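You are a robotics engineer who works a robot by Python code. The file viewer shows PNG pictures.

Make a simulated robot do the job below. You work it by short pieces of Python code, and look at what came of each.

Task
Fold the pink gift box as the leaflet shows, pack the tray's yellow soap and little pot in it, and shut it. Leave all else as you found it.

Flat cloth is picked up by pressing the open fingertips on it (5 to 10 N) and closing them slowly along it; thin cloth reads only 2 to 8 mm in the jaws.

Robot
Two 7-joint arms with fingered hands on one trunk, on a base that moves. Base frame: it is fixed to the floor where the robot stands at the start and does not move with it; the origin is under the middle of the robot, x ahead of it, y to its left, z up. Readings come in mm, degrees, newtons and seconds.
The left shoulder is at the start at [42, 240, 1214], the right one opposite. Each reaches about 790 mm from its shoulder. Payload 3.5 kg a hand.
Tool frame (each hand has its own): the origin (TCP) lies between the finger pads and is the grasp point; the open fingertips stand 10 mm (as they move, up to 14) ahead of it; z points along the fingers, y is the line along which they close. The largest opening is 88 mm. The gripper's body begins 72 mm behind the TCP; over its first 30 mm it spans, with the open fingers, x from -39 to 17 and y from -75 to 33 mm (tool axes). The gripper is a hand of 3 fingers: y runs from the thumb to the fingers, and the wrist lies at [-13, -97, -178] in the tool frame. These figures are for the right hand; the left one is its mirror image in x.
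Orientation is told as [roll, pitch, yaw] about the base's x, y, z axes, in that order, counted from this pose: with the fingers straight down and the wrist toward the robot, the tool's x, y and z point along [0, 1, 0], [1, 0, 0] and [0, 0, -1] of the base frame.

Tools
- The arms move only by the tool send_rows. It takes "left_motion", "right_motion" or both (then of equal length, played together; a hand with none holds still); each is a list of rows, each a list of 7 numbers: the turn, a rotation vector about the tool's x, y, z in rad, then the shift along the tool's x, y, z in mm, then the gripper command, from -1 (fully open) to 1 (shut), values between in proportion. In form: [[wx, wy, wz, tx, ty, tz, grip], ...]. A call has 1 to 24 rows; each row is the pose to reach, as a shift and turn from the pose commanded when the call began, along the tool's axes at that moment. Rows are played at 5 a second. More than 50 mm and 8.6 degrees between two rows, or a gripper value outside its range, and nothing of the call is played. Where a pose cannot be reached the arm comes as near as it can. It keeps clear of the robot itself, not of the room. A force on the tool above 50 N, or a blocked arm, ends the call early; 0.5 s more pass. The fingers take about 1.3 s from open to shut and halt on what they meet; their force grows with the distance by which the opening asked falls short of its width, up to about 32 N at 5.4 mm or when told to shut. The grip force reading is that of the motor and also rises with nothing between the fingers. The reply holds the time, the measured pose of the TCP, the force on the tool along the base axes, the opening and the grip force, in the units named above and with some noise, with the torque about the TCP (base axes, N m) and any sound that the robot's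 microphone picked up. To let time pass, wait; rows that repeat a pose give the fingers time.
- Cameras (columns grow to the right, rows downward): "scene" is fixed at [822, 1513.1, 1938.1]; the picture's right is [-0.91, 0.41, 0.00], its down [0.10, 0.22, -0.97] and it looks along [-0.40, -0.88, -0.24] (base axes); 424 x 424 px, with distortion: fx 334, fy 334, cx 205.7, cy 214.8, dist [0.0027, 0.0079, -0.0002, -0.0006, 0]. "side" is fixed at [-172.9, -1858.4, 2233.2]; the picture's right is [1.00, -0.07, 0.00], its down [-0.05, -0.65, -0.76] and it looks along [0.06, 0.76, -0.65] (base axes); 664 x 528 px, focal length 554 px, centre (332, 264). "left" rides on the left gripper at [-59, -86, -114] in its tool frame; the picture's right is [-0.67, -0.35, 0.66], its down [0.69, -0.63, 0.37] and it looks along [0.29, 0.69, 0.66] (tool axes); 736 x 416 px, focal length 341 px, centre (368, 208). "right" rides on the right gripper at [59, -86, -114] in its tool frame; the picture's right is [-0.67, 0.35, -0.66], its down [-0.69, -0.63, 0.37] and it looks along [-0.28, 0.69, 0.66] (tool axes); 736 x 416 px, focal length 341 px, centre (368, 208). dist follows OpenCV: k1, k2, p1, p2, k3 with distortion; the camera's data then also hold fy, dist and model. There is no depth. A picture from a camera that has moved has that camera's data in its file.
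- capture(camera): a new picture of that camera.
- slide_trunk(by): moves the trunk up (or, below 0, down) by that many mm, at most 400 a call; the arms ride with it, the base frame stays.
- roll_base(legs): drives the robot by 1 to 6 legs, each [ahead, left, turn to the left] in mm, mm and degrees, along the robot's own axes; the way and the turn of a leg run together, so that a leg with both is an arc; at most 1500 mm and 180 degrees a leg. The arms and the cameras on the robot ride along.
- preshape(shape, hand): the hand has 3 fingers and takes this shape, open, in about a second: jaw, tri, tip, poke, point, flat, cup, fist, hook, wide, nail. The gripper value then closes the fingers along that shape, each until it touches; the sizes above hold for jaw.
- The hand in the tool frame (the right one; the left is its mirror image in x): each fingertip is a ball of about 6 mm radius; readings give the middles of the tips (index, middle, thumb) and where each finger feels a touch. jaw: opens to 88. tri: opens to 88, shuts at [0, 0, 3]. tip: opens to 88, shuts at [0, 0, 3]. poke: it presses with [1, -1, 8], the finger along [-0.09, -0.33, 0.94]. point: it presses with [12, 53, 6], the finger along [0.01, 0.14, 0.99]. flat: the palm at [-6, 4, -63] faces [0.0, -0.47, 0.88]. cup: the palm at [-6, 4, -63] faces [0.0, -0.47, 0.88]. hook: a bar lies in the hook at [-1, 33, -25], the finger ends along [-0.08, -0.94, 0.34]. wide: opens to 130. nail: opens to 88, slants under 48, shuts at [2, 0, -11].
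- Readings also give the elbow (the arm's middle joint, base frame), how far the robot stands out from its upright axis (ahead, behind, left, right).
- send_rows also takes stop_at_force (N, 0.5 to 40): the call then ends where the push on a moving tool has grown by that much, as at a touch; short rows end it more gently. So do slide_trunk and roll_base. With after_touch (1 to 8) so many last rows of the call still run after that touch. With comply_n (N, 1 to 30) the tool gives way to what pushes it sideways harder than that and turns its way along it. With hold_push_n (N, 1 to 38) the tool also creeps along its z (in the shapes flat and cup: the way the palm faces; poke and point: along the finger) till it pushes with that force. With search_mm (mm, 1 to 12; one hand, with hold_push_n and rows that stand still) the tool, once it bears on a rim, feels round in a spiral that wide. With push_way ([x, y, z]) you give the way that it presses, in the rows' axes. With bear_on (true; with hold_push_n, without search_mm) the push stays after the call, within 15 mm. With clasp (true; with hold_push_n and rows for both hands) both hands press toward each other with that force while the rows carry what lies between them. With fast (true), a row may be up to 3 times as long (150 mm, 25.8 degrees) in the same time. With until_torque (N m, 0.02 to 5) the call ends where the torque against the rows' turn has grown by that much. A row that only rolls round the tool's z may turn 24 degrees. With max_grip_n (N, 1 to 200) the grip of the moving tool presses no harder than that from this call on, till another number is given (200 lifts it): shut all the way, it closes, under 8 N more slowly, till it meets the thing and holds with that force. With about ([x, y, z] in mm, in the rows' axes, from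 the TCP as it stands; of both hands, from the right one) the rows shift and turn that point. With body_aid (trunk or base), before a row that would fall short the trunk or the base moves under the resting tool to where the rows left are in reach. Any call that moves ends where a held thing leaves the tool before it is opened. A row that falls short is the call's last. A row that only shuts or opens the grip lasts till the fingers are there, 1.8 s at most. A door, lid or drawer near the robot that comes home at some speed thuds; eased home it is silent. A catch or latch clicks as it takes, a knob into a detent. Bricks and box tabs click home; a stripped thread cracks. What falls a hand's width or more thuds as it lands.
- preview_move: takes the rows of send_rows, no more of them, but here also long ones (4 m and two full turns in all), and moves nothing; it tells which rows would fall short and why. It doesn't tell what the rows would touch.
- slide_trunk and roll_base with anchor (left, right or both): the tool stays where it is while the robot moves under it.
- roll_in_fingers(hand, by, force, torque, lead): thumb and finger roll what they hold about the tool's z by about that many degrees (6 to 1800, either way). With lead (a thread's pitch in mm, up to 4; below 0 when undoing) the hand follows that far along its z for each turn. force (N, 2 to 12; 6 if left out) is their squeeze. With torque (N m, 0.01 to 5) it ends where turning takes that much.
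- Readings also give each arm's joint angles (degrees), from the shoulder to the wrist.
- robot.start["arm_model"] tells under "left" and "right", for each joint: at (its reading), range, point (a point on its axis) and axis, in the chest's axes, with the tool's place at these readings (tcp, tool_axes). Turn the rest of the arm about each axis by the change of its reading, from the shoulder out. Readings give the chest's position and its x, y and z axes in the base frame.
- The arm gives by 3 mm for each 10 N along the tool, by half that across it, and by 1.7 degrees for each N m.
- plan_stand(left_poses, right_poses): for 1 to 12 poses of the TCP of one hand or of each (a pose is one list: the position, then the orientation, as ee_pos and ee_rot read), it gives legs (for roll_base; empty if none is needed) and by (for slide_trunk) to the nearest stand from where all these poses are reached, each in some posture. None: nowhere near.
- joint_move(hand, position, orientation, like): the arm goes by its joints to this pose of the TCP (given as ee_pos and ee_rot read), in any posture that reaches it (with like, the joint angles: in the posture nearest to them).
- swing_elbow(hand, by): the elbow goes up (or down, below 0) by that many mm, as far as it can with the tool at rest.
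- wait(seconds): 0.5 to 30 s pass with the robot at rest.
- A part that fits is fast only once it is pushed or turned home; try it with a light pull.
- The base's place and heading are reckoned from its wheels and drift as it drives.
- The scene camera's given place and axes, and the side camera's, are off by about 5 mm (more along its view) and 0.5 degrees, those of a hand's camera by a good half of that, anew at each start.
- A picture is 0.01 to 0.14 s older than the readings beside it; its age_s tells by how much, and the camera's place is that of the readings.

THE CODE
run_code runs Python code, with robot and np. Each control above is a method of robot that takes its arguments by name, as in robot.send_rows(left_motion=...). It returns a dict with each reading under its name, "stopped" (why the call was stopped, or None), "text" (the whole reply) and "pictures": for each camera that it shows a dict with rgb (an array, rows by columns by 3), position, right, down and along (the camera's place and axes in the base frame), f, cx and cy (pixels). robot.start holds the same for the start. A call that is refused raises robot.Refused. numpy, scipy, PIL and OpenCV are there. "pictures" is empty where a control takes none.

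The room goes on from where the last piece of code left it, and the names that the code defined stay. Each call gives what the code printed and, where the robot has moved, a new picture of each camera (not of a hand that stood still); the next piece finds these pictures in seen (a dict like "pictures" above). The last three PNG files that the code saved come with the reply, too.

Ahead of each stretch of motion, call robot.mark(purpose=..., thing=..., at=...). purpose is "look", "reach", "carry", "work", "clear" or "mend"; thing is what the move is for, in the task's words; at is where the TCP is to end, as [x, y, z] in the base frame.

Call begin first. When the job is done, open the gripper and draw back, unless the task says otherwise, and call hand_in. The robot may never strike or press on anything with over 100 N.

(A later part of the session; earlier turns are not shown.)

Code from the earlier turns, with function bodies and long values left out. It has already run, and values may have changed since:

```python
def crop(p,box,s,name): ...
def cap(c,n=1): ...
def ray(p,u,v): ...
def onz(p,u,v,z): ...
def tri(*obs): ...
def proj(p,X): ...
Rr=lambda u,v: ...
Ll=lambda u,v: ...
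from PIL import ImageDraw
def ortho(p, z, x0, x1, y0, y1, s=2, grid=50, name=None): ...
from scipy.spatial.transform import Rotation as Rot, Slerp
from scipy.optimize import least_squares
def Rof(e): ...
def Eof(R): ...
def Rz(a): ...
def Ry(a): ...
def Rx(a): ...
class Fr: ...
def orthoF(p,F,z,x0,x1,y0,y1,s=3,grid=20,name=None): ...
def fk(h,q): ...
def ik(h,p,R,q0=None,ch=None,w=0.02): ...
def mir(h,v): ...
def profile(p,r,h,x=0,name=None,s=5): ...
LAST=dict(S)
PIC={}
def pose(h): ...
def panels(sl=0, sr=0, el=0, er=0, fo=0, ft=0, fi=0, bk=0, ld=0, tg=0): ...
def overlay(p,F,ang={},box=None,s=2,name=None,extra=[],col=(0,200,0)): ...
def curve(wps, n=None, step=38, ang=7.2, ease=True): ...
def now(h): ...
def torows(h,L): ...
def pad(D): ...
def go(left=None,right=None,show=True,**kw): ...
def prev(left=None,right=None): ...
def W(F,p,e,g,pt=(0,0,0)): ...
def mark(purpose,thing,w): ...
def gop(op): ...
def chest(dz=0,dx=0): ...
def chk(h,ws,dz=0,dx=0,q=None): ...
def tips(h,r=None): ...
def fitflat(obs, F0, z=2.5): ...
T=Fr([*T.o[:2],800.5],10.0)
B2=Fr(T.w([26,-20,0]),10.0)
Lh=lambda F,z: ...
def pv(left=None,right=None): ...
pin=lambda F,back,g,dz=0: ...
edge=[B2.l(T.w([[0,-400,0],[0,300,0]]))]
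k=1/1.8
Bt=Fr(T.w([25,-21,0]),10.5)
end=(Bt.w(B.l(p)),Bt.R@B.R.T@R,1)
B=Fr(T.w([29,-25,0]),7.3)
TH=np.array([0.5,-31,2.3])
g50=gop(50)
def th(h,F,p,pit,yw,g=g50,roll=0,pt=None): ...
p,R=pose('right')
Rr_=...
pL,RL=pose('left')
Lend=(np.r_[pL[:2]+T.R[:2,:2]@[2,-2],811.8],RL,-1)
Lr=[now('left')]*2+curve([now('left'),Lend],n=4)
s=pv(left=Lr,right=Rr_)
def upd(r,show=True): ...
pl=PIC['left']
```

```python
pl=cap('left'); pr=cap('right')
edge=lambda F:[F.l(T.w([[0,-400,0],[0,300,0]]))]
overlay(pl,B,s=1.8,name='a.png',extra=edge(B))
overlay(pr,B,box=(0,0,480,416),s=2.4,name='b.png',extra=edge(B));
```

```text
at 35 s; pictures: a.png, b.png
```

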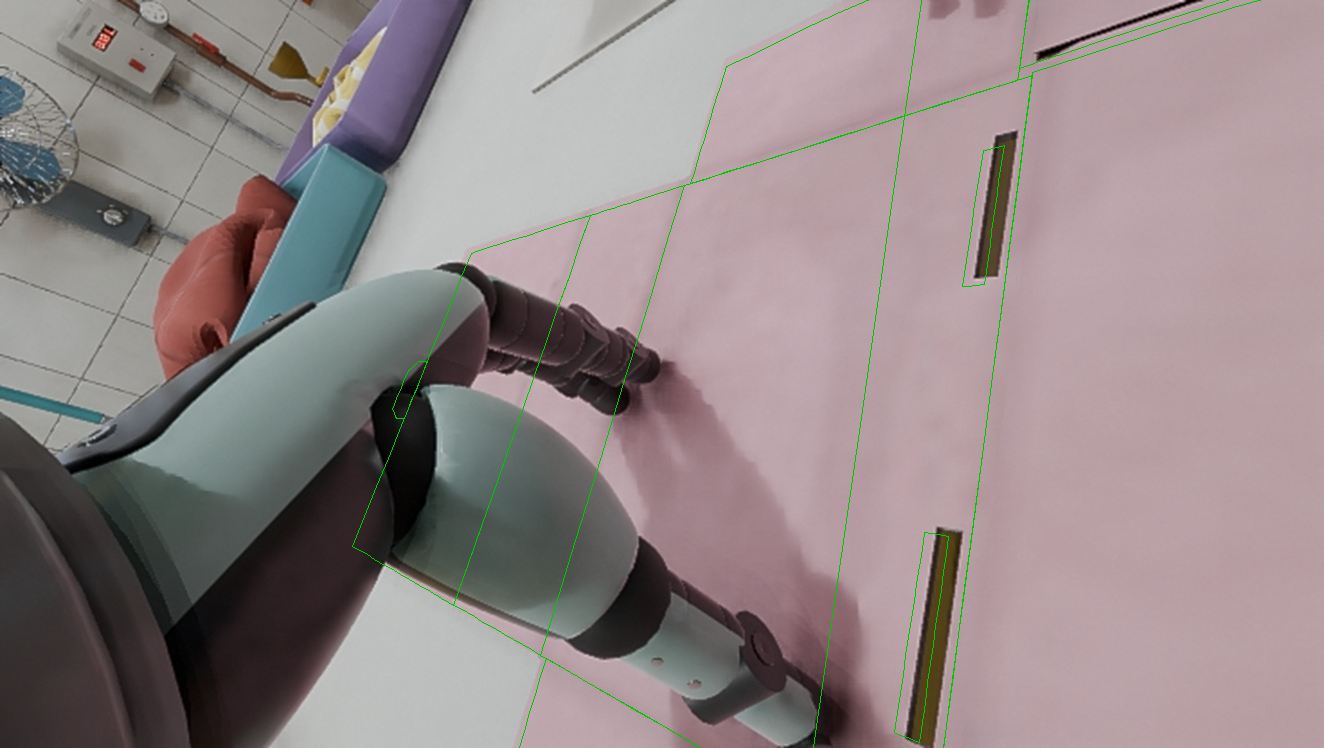

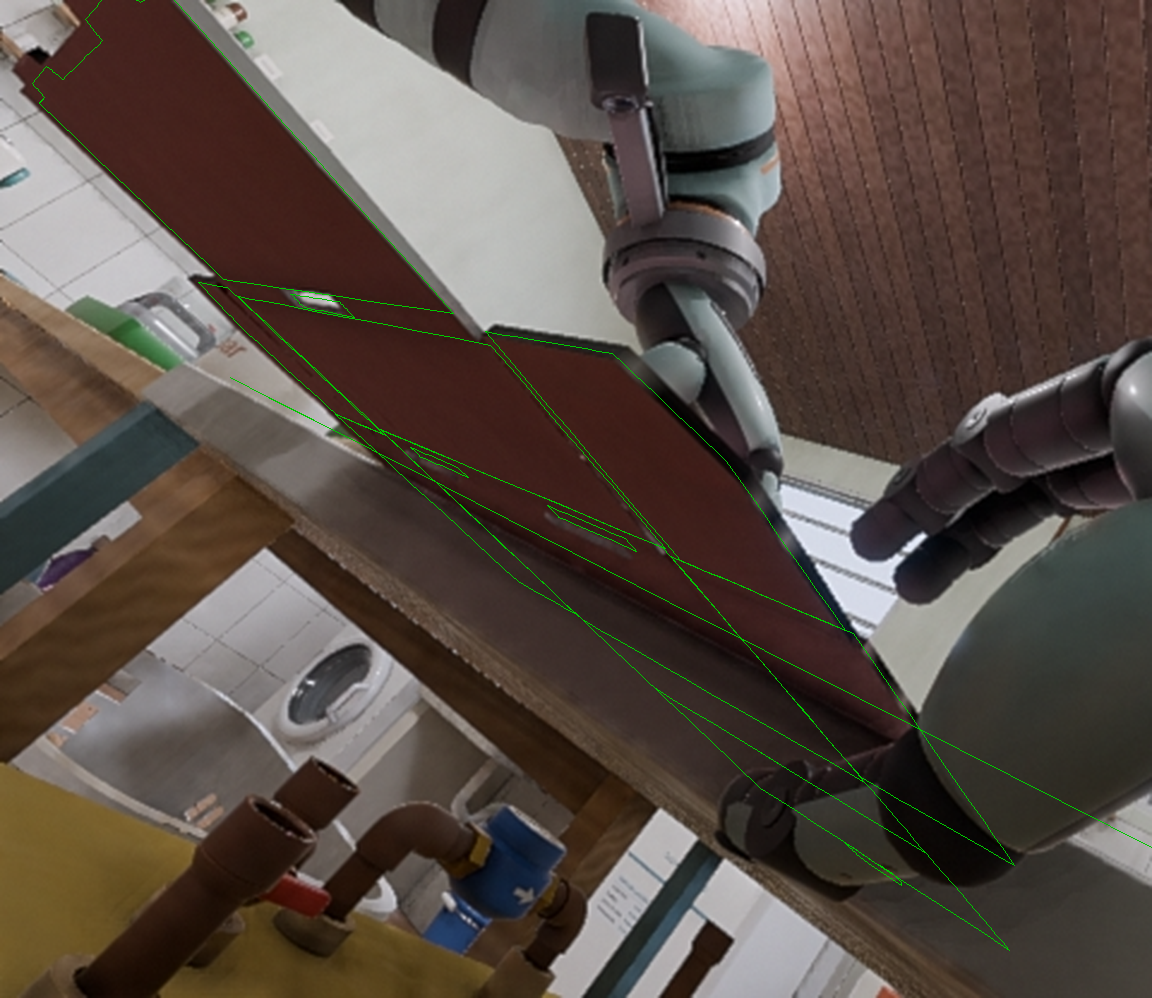

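```python
B=Fr(B.w([-1,-1,0]),7.3)
def wallpt(h,t,u=-39,r=40,d=7.5):
    s=-1 if h=='right' else 1; t=np.radians(t)
    return (u,s*(81.5+r*np.cos(t)+d*np.sin(t)),1+r*np.sin(t)-d*np.cos(t))
def wallpose(h,t,**k): return th(h,B,wallpt(h,t,**k),np.interp(t,[0,100],[-70,-42]),62)
wps=[now('right'),th('right',B,(-40,-123,-20),-70,62)]+[wallpose('right',t) for t in (0,15,30,45,60,75,88,100)]
Rr_=curve(wps,step=9,ang=4)
s=pv(right=Rr_); print(s)
if 'short' not in s:
    mark('work','right side wall of the gift box',Rr_[-1]); go(right=Rr_,stop_at_force=7); print(B.l(tips('right')))
    pl=cap('left'); overlay(pl,B,dict(sr=100),s=1.8,name='a.png')
```

```text
13 rows: every row is in reach
left tcpB [ 7.6 28.9 13.1] F [1.2 1.3 4.1] op 78.5 touch [None, [5.4, 53.3, 9.7], [-4.2, -50.8, 7.4]]
right tcpB [-28.5 -63.2  63.9] F [-1.5 -3.2 -0.9] op 48.0 touch [None, None, [2.9, -26.6, 5.0]]
clock: 39.6
[[-21.7 -39.   80.9]
 [ -9.5 -45.2  82. ]
 [-38.4 -81.   42. ]]
at 40 s; pictures: scene, right, left, side, a.png
```

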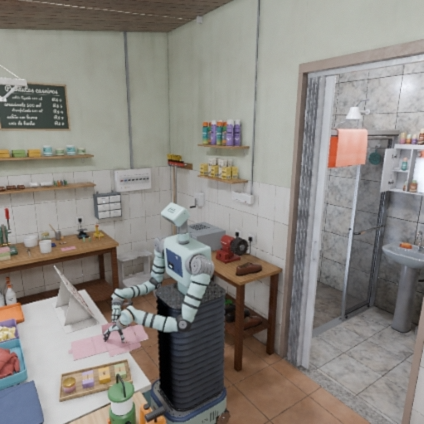

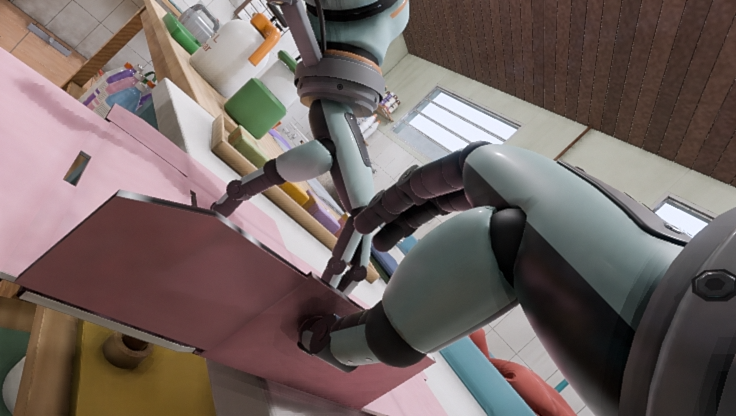

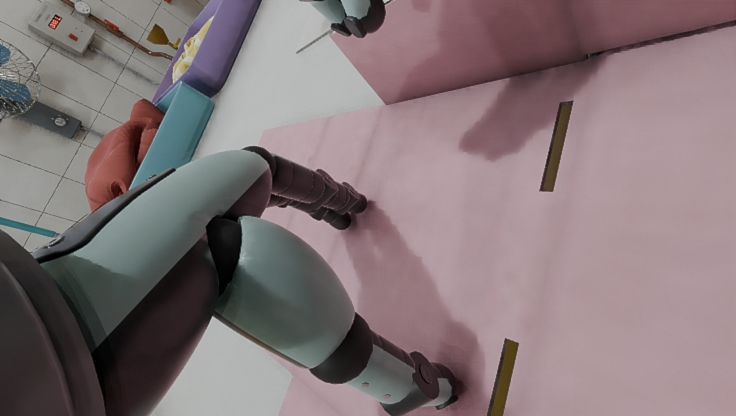

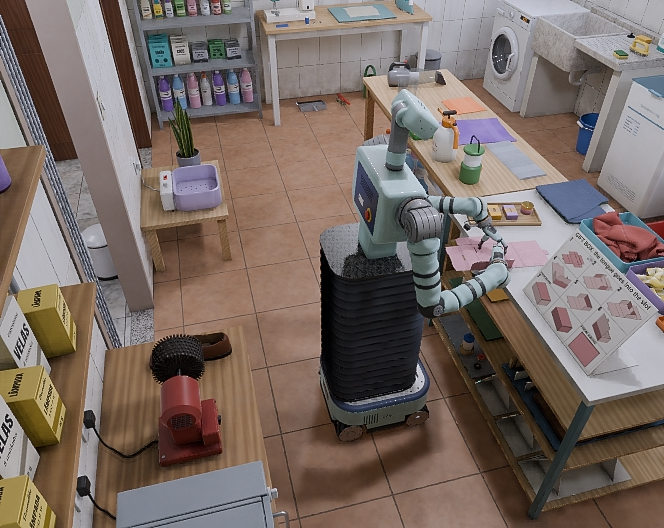

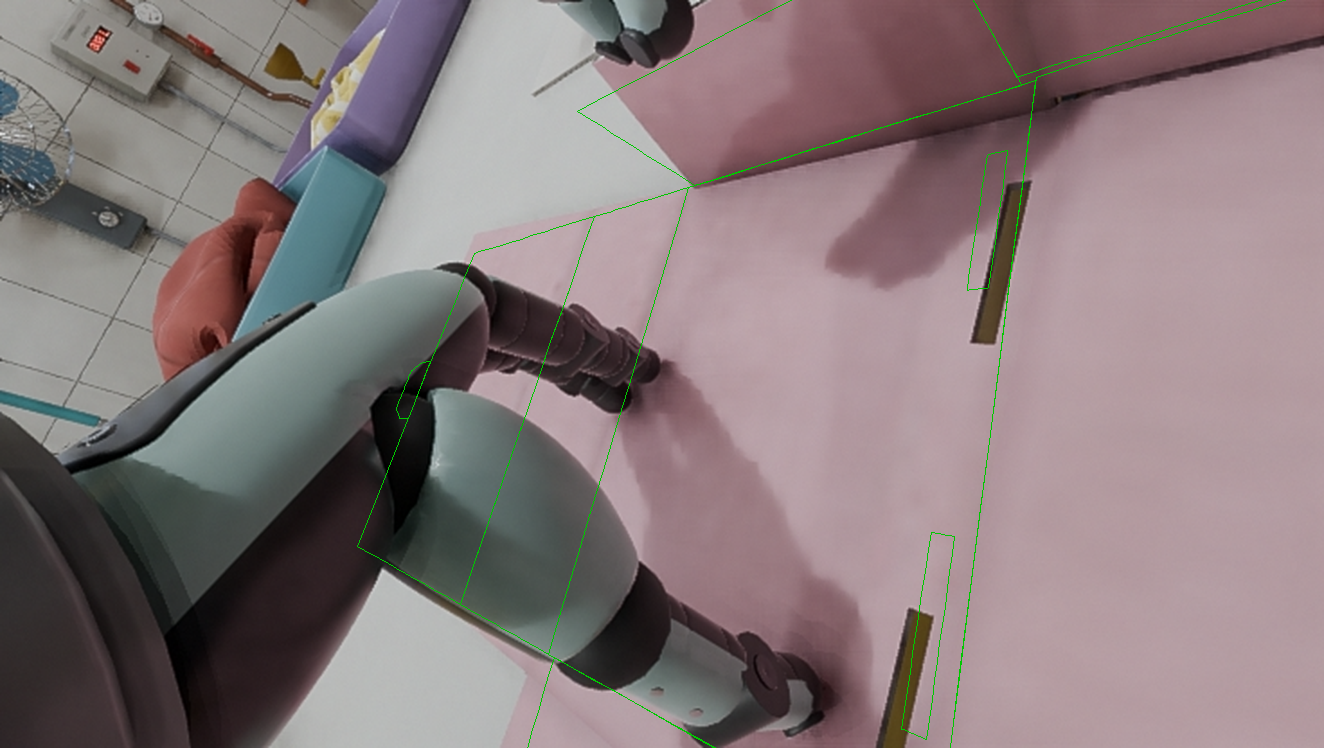

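```python
def mats(sl=0,sr=0,el=0,er=0,fo=0,ft=0,fi=0,bk=0,ld=0,tg=0):
    def hinge(o,ax,a):
        R=Rot.from_rotvec(np.array(ax,float)*np.radians(a)).as_matrix(); M=np.eye(4); o=np.array(o,float); M[:3,:3]=R; M[:3,3]=o-R@o; return M
    M={'base':np.eye(4)}
    M['sl']=hinge((0,81.5,1),(1,0,0),sl); M['sr']=hinge((0,-81.5,1),(-1,0,0),sr)
    M['el']=M['sl']@hinge((-53,0,1),(0,1,0),el); M['er']=M['sr']@hinge((-53,0,1),(0,1,0),er)
    M['fo']=hinge((-56,0,1),(0,1,0),fo); M['ft']=M['fo']@hinge((-110,0,1),(0,1,0),ft); M['fi']=M['ft']@hinge((-116,0,1),(0,1,0),fi)
    M['bk']=hinge((56,0,1),(0,-1,0),bk); M['ld']=M['bk']@hinge((112,0,1),(0,-1,0),ld); M['tg']=M['ld']@hinge((220,0,1),(0,-1,0),tg)
    return M
def fit(obs,F0,ang,free=(),six=False,fixpose=False):
    # obs: (pic,u,v,panel,(bu,bv[,bz]))
    def mk(x):
        F=Fr(F0.o+[x[0],x[1],x[3] if six else 0],F0.yaw+x[2])
        if six: F.R=F.R@Ry(x[5])@Rx(x[4])
        if fixpose: F=F0
        a=dict(ang); a.update({k:v for k,v in zip(free,x[6:])}); return F,a
    def f(x):
        F,a=mk(x); M=mats(**a); e=[]
        for p,u,v,n,q in obs:
            X=F.w((M[n]@np.r_[q[0],q[1],q[2] if len(q)>2 else 1,1])[:3]); o,d=ray(p,u,v); z=(X-p['position'])@p['along']
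            e+=list((proj(p,X)[0]-[u,v])*z/p['f'])
        return np.r_[e,0.01*x[:6]]
    r=least_squares(f,np.r_[np.zeros(6),[ang.get(k,0) for k in free]]); F,a=mk(r.x)
    print('T',T.l(F.o),'yaw %.1f'%F.yaw,'roll,pitch',r.x[4:6],{k:round(float(v),1) for k,v in a.items()},'res',np.linalg.norm(r.fun[:-6].reshape(-1,2),axis=1))
    return F,a
def show(p,box=None,s=2,name='a.png',grid=50):
    box=box or (0,0,p['rgb'].shape[1],p['rgb'].shape[0])
    im=crop(p,box,s,name); d=ImageDraw.Draw(im)
    for u in range(-(-box[0]//grid)*grid,box[2],grid): d.text(((u-box[0])*s+2,1),str(u),fill='yellow'); d.line([((u-box[0])*s,0),((u-box[0])*s,10)],fill='yellow')
    for v in range(-(-box[1]//grid)*grid,box[3],grid): d.text((1,(v-box[1])*s+2),str(v),fill='yellow'); d.line([(0,(v-box[1])*s),(10,(v-box[1])*s)],fill='yellow')
    im.save(name)
pl=seen['left']; pr=seen['right']
obs=[(pl,566.5,101,'base',(-50,-63)),(pl,547,191,'base',(-50,-27)),(pl,512,340,'base',(-50,27)),(pl,386,104,'sr',(53.5,-81.5,2)),(pl,330,36,'sr',(53.5,-135)),(pl,588,55,'base',(-54,-81.5,2)),(pl,292,373,'base',(53.5,81.5,2)),
 (pr,119,191,'er',(-113,-123)),(pr,214,212,'er',(-95,-133)),(pr,19,278,'er',(-113,-85)),(pr,201,351,'base',(-54,-82.5)),(pr,434,361,'sr',(53.5,-81.5,0))]
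Bx,ang=fit(obs,B,dict(sr=90),('sr','er'),six=True)
overlay(pl,Bx,ang,s=1.8,name='a.png'); overlay(pr,Bx,ang,box=(0,0,520,416),s=2.4,name='b.png');
```

```text
T [ 28.  -16.4   6.7] yaw 3.3 roll,pitch [-6.5 -5.7] {'sr': 82.8, 'er': -6.4} res [ 3.5  2.6  2.2 12.8 14.8  4.4  0.8  4.5  8.1  5.4  5.7 33.5]
at 40 s; pictures: a.png, b.png
```

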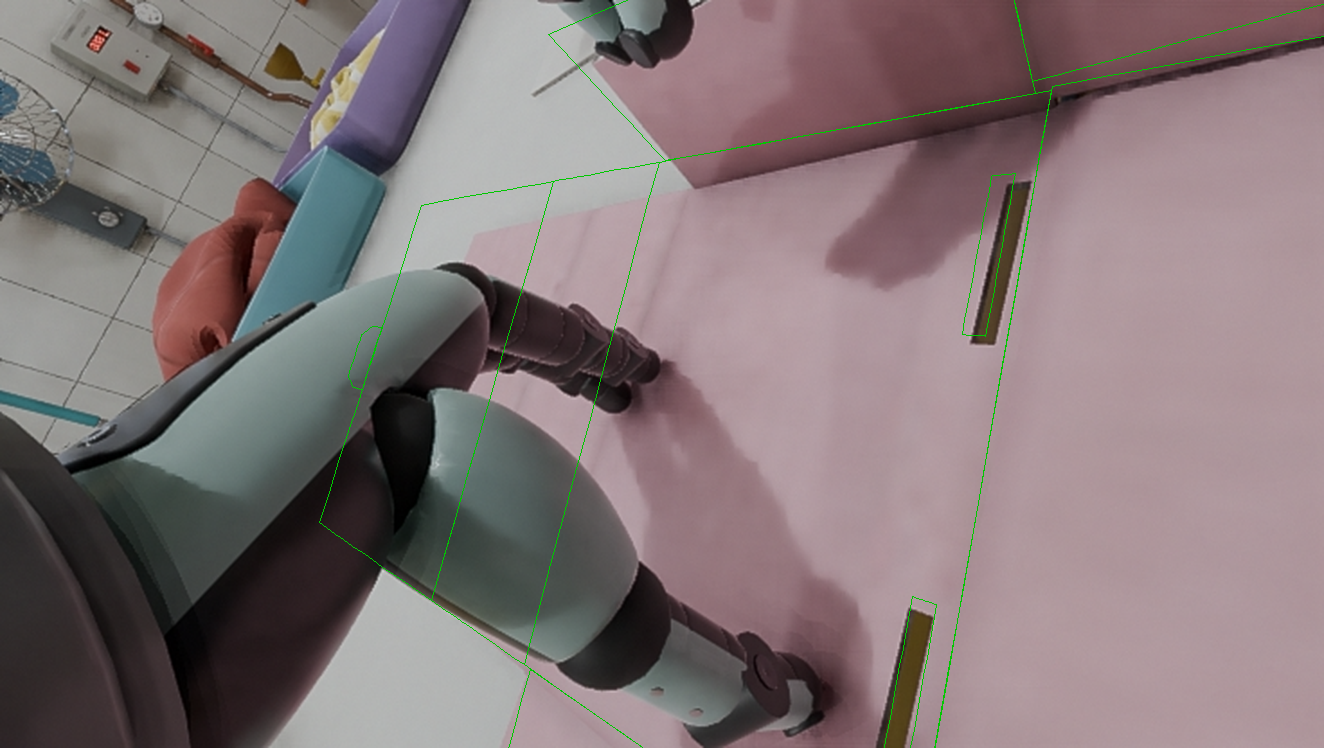

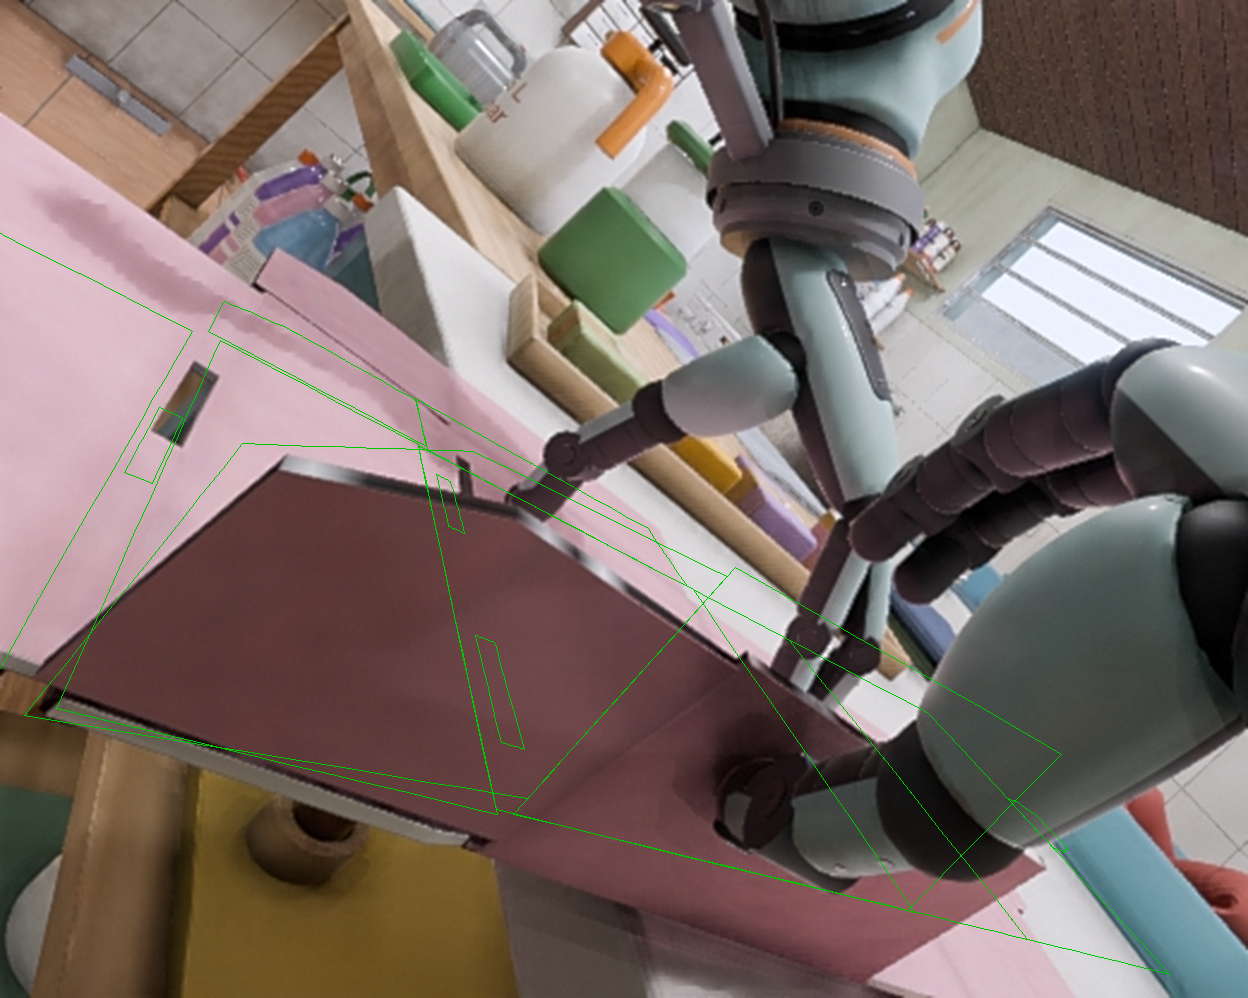

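```python
obs=obs[:-1]+[(pr,435,362,'sr',(53.5,-135)),(pr,362,408,'sr',(53.5,-81.5,0)),(pr,310,272,'sr',(-53,-135)),(pr,113,104,'el',(-113,123,2))]
obs=[o for o in obs if o[1:3]!=(330,36)]
Bx,ang=fit(obs,B,dict(sr=90),('sr','er'),six=True)
overlay(pl,Bx,ang,s=1.8,name='a.png'); overlay(pr,Bx,ang,box=(0,0,520,416),s=2.4,name='b.png'); print(Bx.l(tips('left')),Bx.l(tips('right')))
```

```text
T [ 27.2 -16.7   3.1] yaw 2.5 roll,pitch [-1.1  0.8] {'sr': 75.4, 'er': 0.1} res [1.  1.8 2.1 1.4 1.8 2.6 1.  1.7 1.  0.7 2.1 3.1 1.5 0.9]
[[ 42.9 -13.5   8.8]
 [ 52.3  -3.6   8.5]
 [-30.6  47.7   8. ]] [[-17.5 -51.3  76.5]
 [ -4.8 -56.5  77.7]
 [-30.1 -93.7  36.6]]
at 40 s; pictures: a.png, b.png
```

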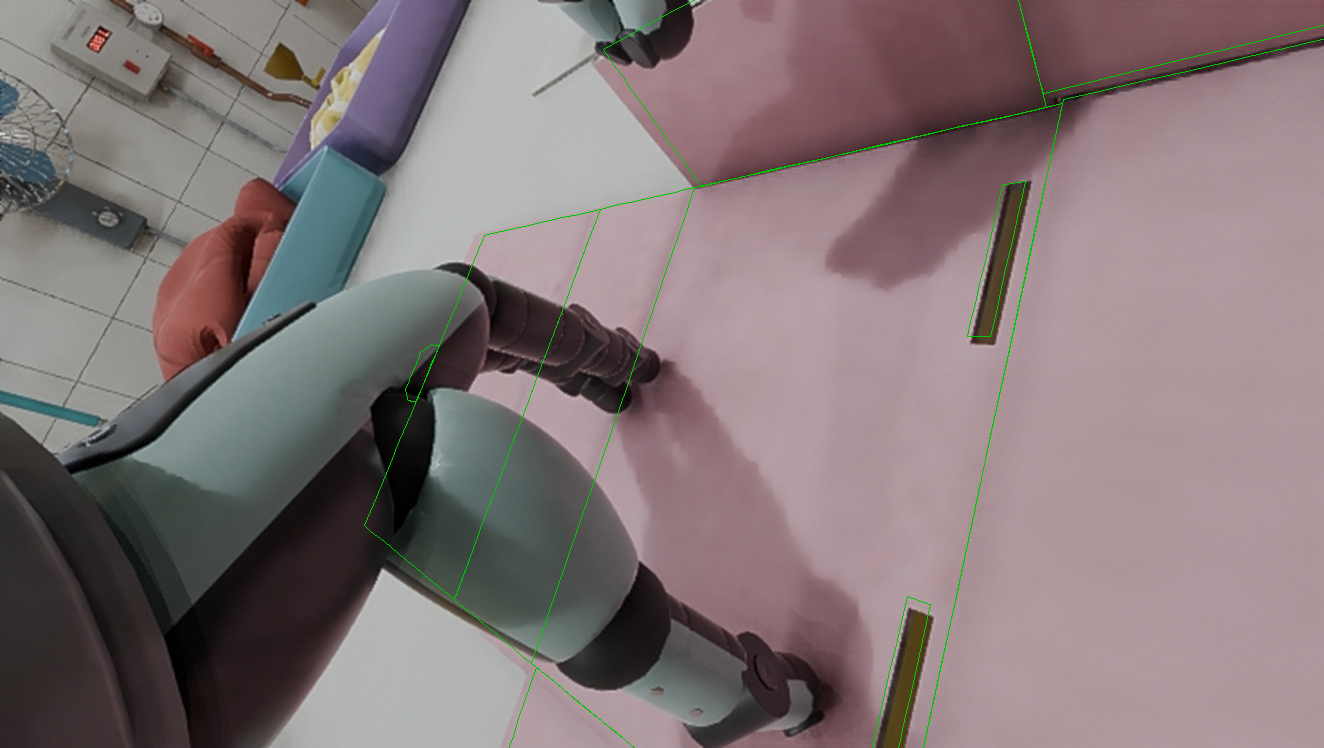

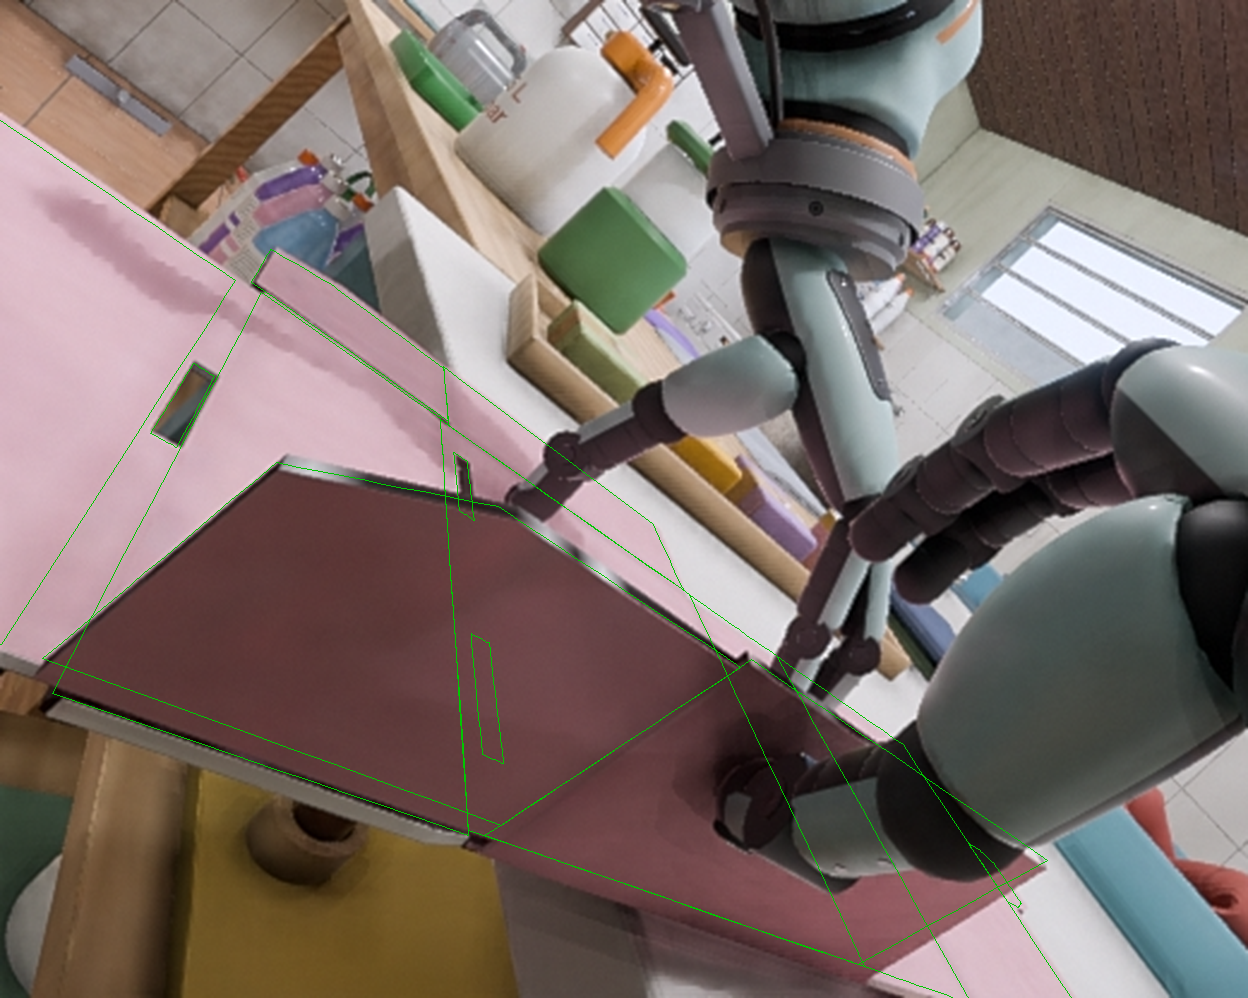

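```python
go(left=[now('left')]*4,hold_push_n=15,bear_on=True); print(LAST['left_fingertips'])
B=Fr([*Bx.o[:2],800.5],Bx.yaw)
def wallpose(h,t,yw=62,**k): return th(h,B,wallpt(h,t,**k),np.interp(t,[0,100],[-70,-42]),yw)
print(B.l(tips('right')), wallpt('right',78,u=-31,r=41,d=6.5))
Rr_=curve([now('right')]+[th('right',B,wallpt('right',t,u=-31,r=43,d=6.5),-42,66) for t in (88,98,108)],step=7)
mark('work','right side wall of the gift box',Rr_[-1]); go(right=Rr_+[Rr_[-1]],stop_at_force=7); print(B.l(tips('right')))
pl=cap('left'); pr=cap('right'); overlay(pl,B,dict(sr=108),s=1.8,name='a.png'); overlay(pr,B,dict(sr=108),box=(0,0,520,416),s=2.4,name='b.png');
```

```text
left tcpB [ 7.2 28.1  9.4] F [-3.4  2.3 15.2] op 77.4 touch [None, [7.7, 51.9, 8.8], [-3.0, -52.5, 7.4]]
right tcpB [-28.8 -62.6  63.8] F [ 0.5 -0.9 -0.5] op 49.4 touch [None, None, [1.0, -26.2, 2.6]]
clock: 43.0
[[-4.7, 49.0, 2.6], [9.5, 49.3, 3.1], [0.2, -47.9, 1.3]]
[[-16.8 -49.2  80.8]
 [ -4.1 -54.4  81.9]
 [-30.5 -94.   40.3]] (-31, np.float64(-96.38233872829787), np.float64(39.75262563977059))
left tcpB [ 6.3 20.   9.4] F [-2.6  3.5 15.4] op 77.5 touch [None, [8.0, 51.8, 9.3], [-3.0, -51.6, 7.1]]
right tcpB [-21.3 -55.4  66.1] F [-0.  -3.2  0.7] op 52.3 touch [None, None, [2.4, -28.1, 5.5]]
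clock: 44.7
[[-16.3 -30.8  83.1]
 [ -3.6 -36.   84.1]
 [-30.2 -75.2  42.8]]
at 45 s; pictures: scene, right, side, a.png, b.png
```

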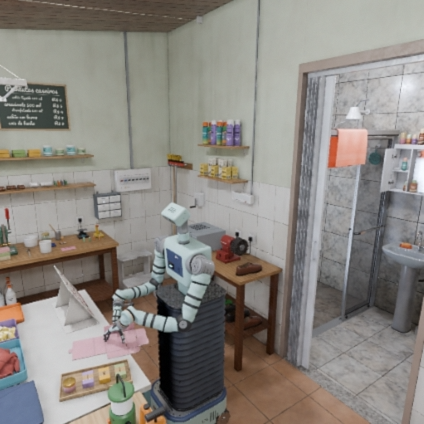

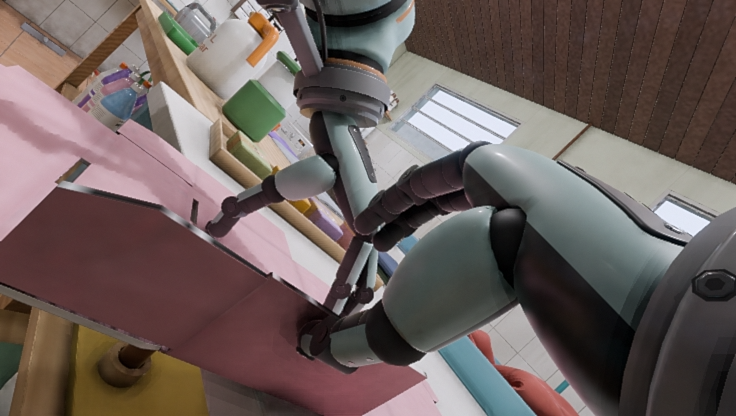

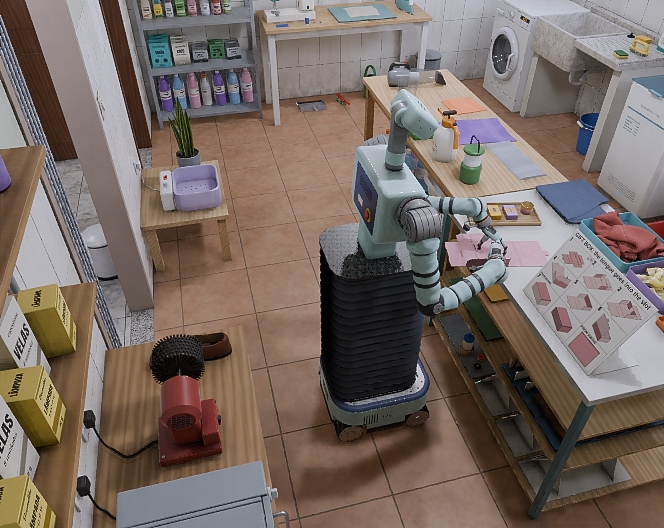

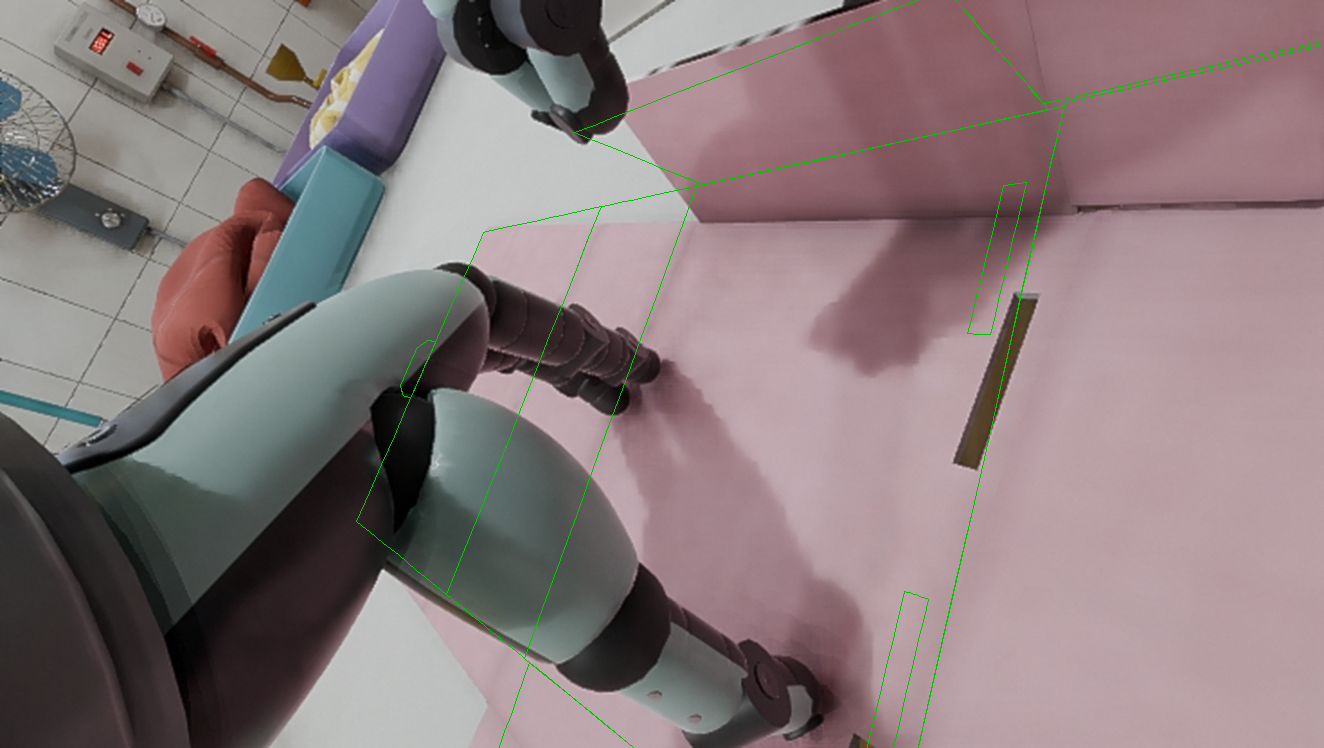

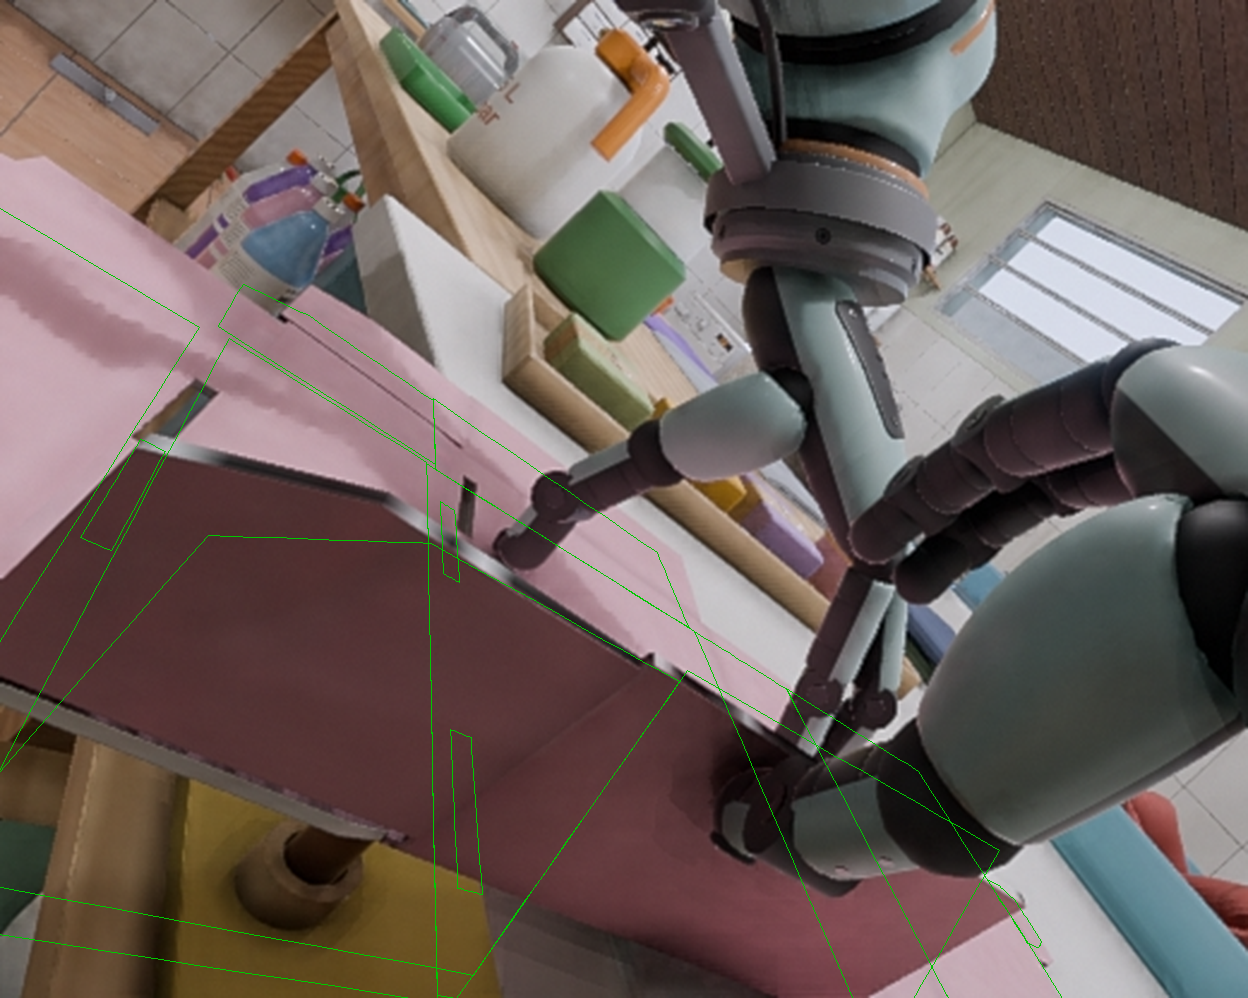

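```python
for i in range(4):
    r=robot.capture(camera='left'); print(r.get('clock'),r.get('left_wrist_force'),r.get('right_wrist_force'),r.get('right_touch'),r.get('left_touch'),r.get('left_torque'))
pl2=r['pictures']['left']; pr=cap('right')
print(np.abs(pl2['rgb'].astype(float)-pl['rgb']).mean())
show(pl2,(240,0,736,416),2.6,'a.png'); show(pr,(0,140,460,416),3,'b.png')
```

```text
None None None None None None
None None None None None None
None None None None None None
None None None None None None
2.6238623101309924
at 47 s; pictures: a.png, b.png
```

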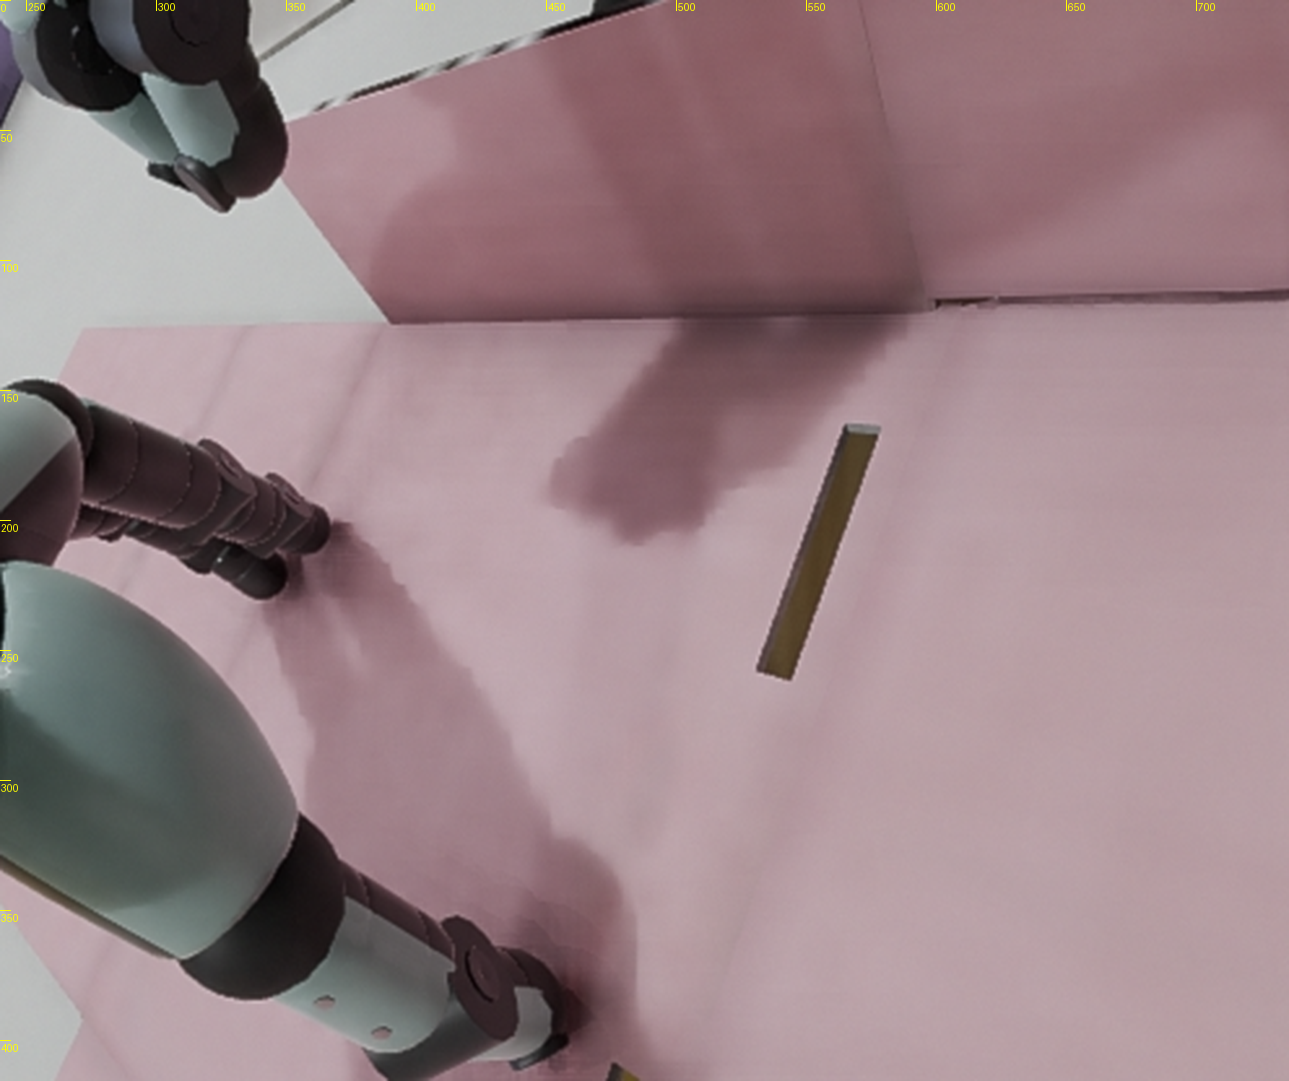

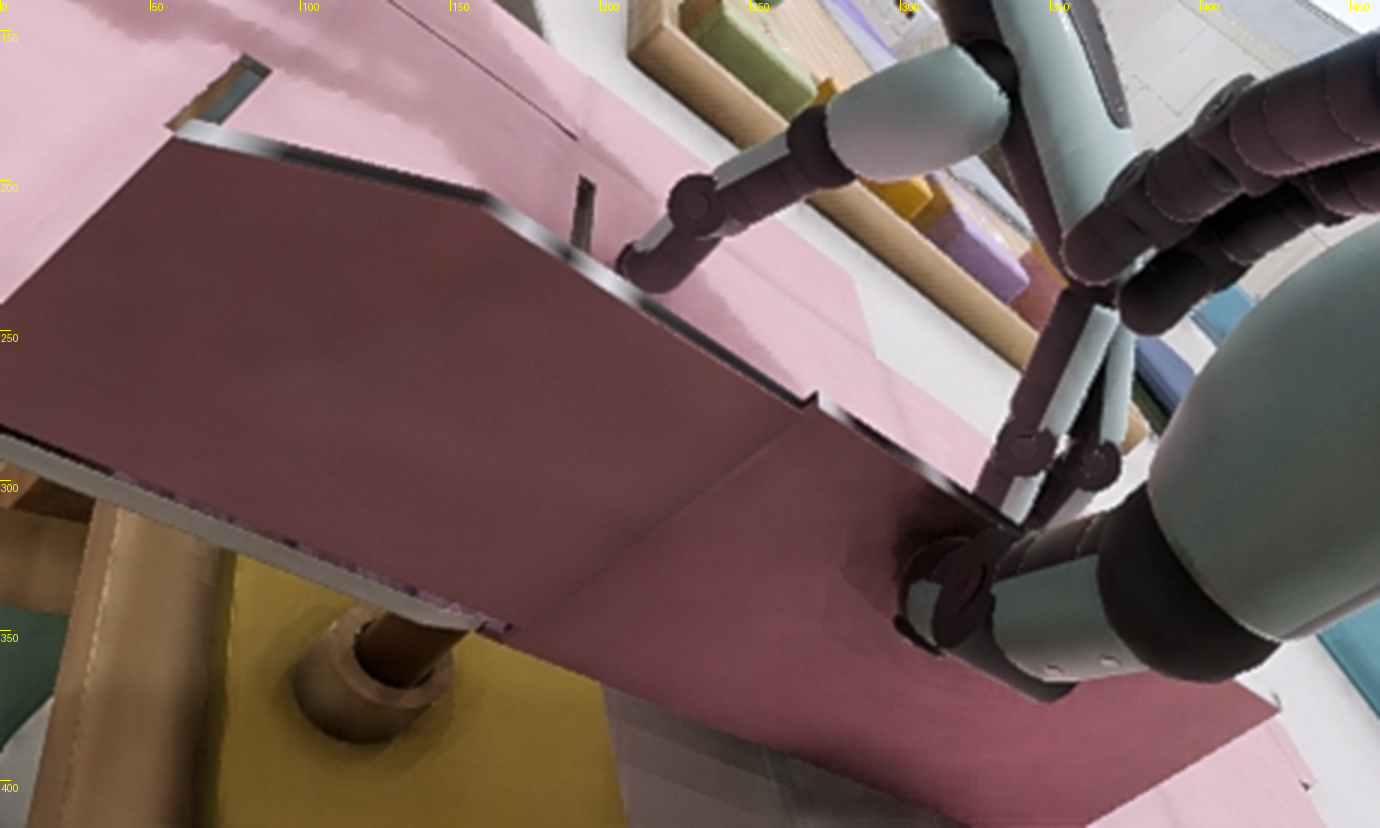

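```python
def PX(p,box,s): return lambda u,v,n,q:(p,box[0]+u/s,box[1]+v/s,n,q)
a=PX(pl2,(240,0),2.6); b=PX(pr,(0,140),3)
obs=[a(862,428,'base',(-50,-63,2)),a(776,675,'base',(-50,-27,2)),a(390,323,'sr',(53.5,-83,2)),a(83,328,'ld',(220,-81.5,2)),a(82,1018,'base',(53.5,81.5,2)),a(935,304,'base',(-55,-82,2)),
 b(185,130,'er',(-113,-123)),b(487,198,'er',(-95,-133)),b(818,398,'sr',(-53,-135)),b(1278,710,'sr',(53.5,-135)),b(258,63,'ft',(-112.5,17.5,2)),b(587,181,'base',(-50,63,2)),b(852,275,'sl',(53.5,135,2))]
Bx,ang=fit(obs,B,dict(sr=80),('sr','er','fo'),six=True)
print(Bx.l(tips('left')),Bx.l(tips('right')))
r=upd(robot.wait(seconds=1)); print(r['left_torque'],r['right_torque'])
overlay(pl2,Bx,ang,s=1.8,name='a.png',extra=edge(Bx)); overlay(pr,Bx,ang,box=(0,0,520,416),s=2.4,name='b.png',extra=edge(Bx));
```

```text
T [31.5  4.8  0.1] yaw -3.9 roll,pitch [-0.3 -0.1] {'sr': 71.7, 'er': 1.8, 'fo': -1.2} res [1.9 2.2 0.5 1.1 1.9 0.6 0.6 2.8 1.2 1.2 1.1 1.4 2.7]
[[ 44.6 -30.9   7.6]
 [ 52.5 -19.5   7.6]
 [-34.5  24.    7.1]] [[ -11.5  -54.7   82.8]
 [   1.7  -58.5   83.8]
 [ -20.4 -100.2   42.3]]
left tcpB [ 6.8 19.6  9.6] F [ 0.3  1.9 14.6] op 78.9 touch [None, [7.8, 53.2, 9.8], [-2.9, -52.4, 6.9]]
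right tcpB [-21.1 -55.4  65.9] F [-1.  -2.6  0.3] op 50.1 touch [None, None, [1.9, -28.1, 5.3]]
clock: 50.4
[-0.01, -0.15, -0.04] [-0.03, 0.01, 0.01]
at 51 s; pictures: scene, side, a.png, b.png
```

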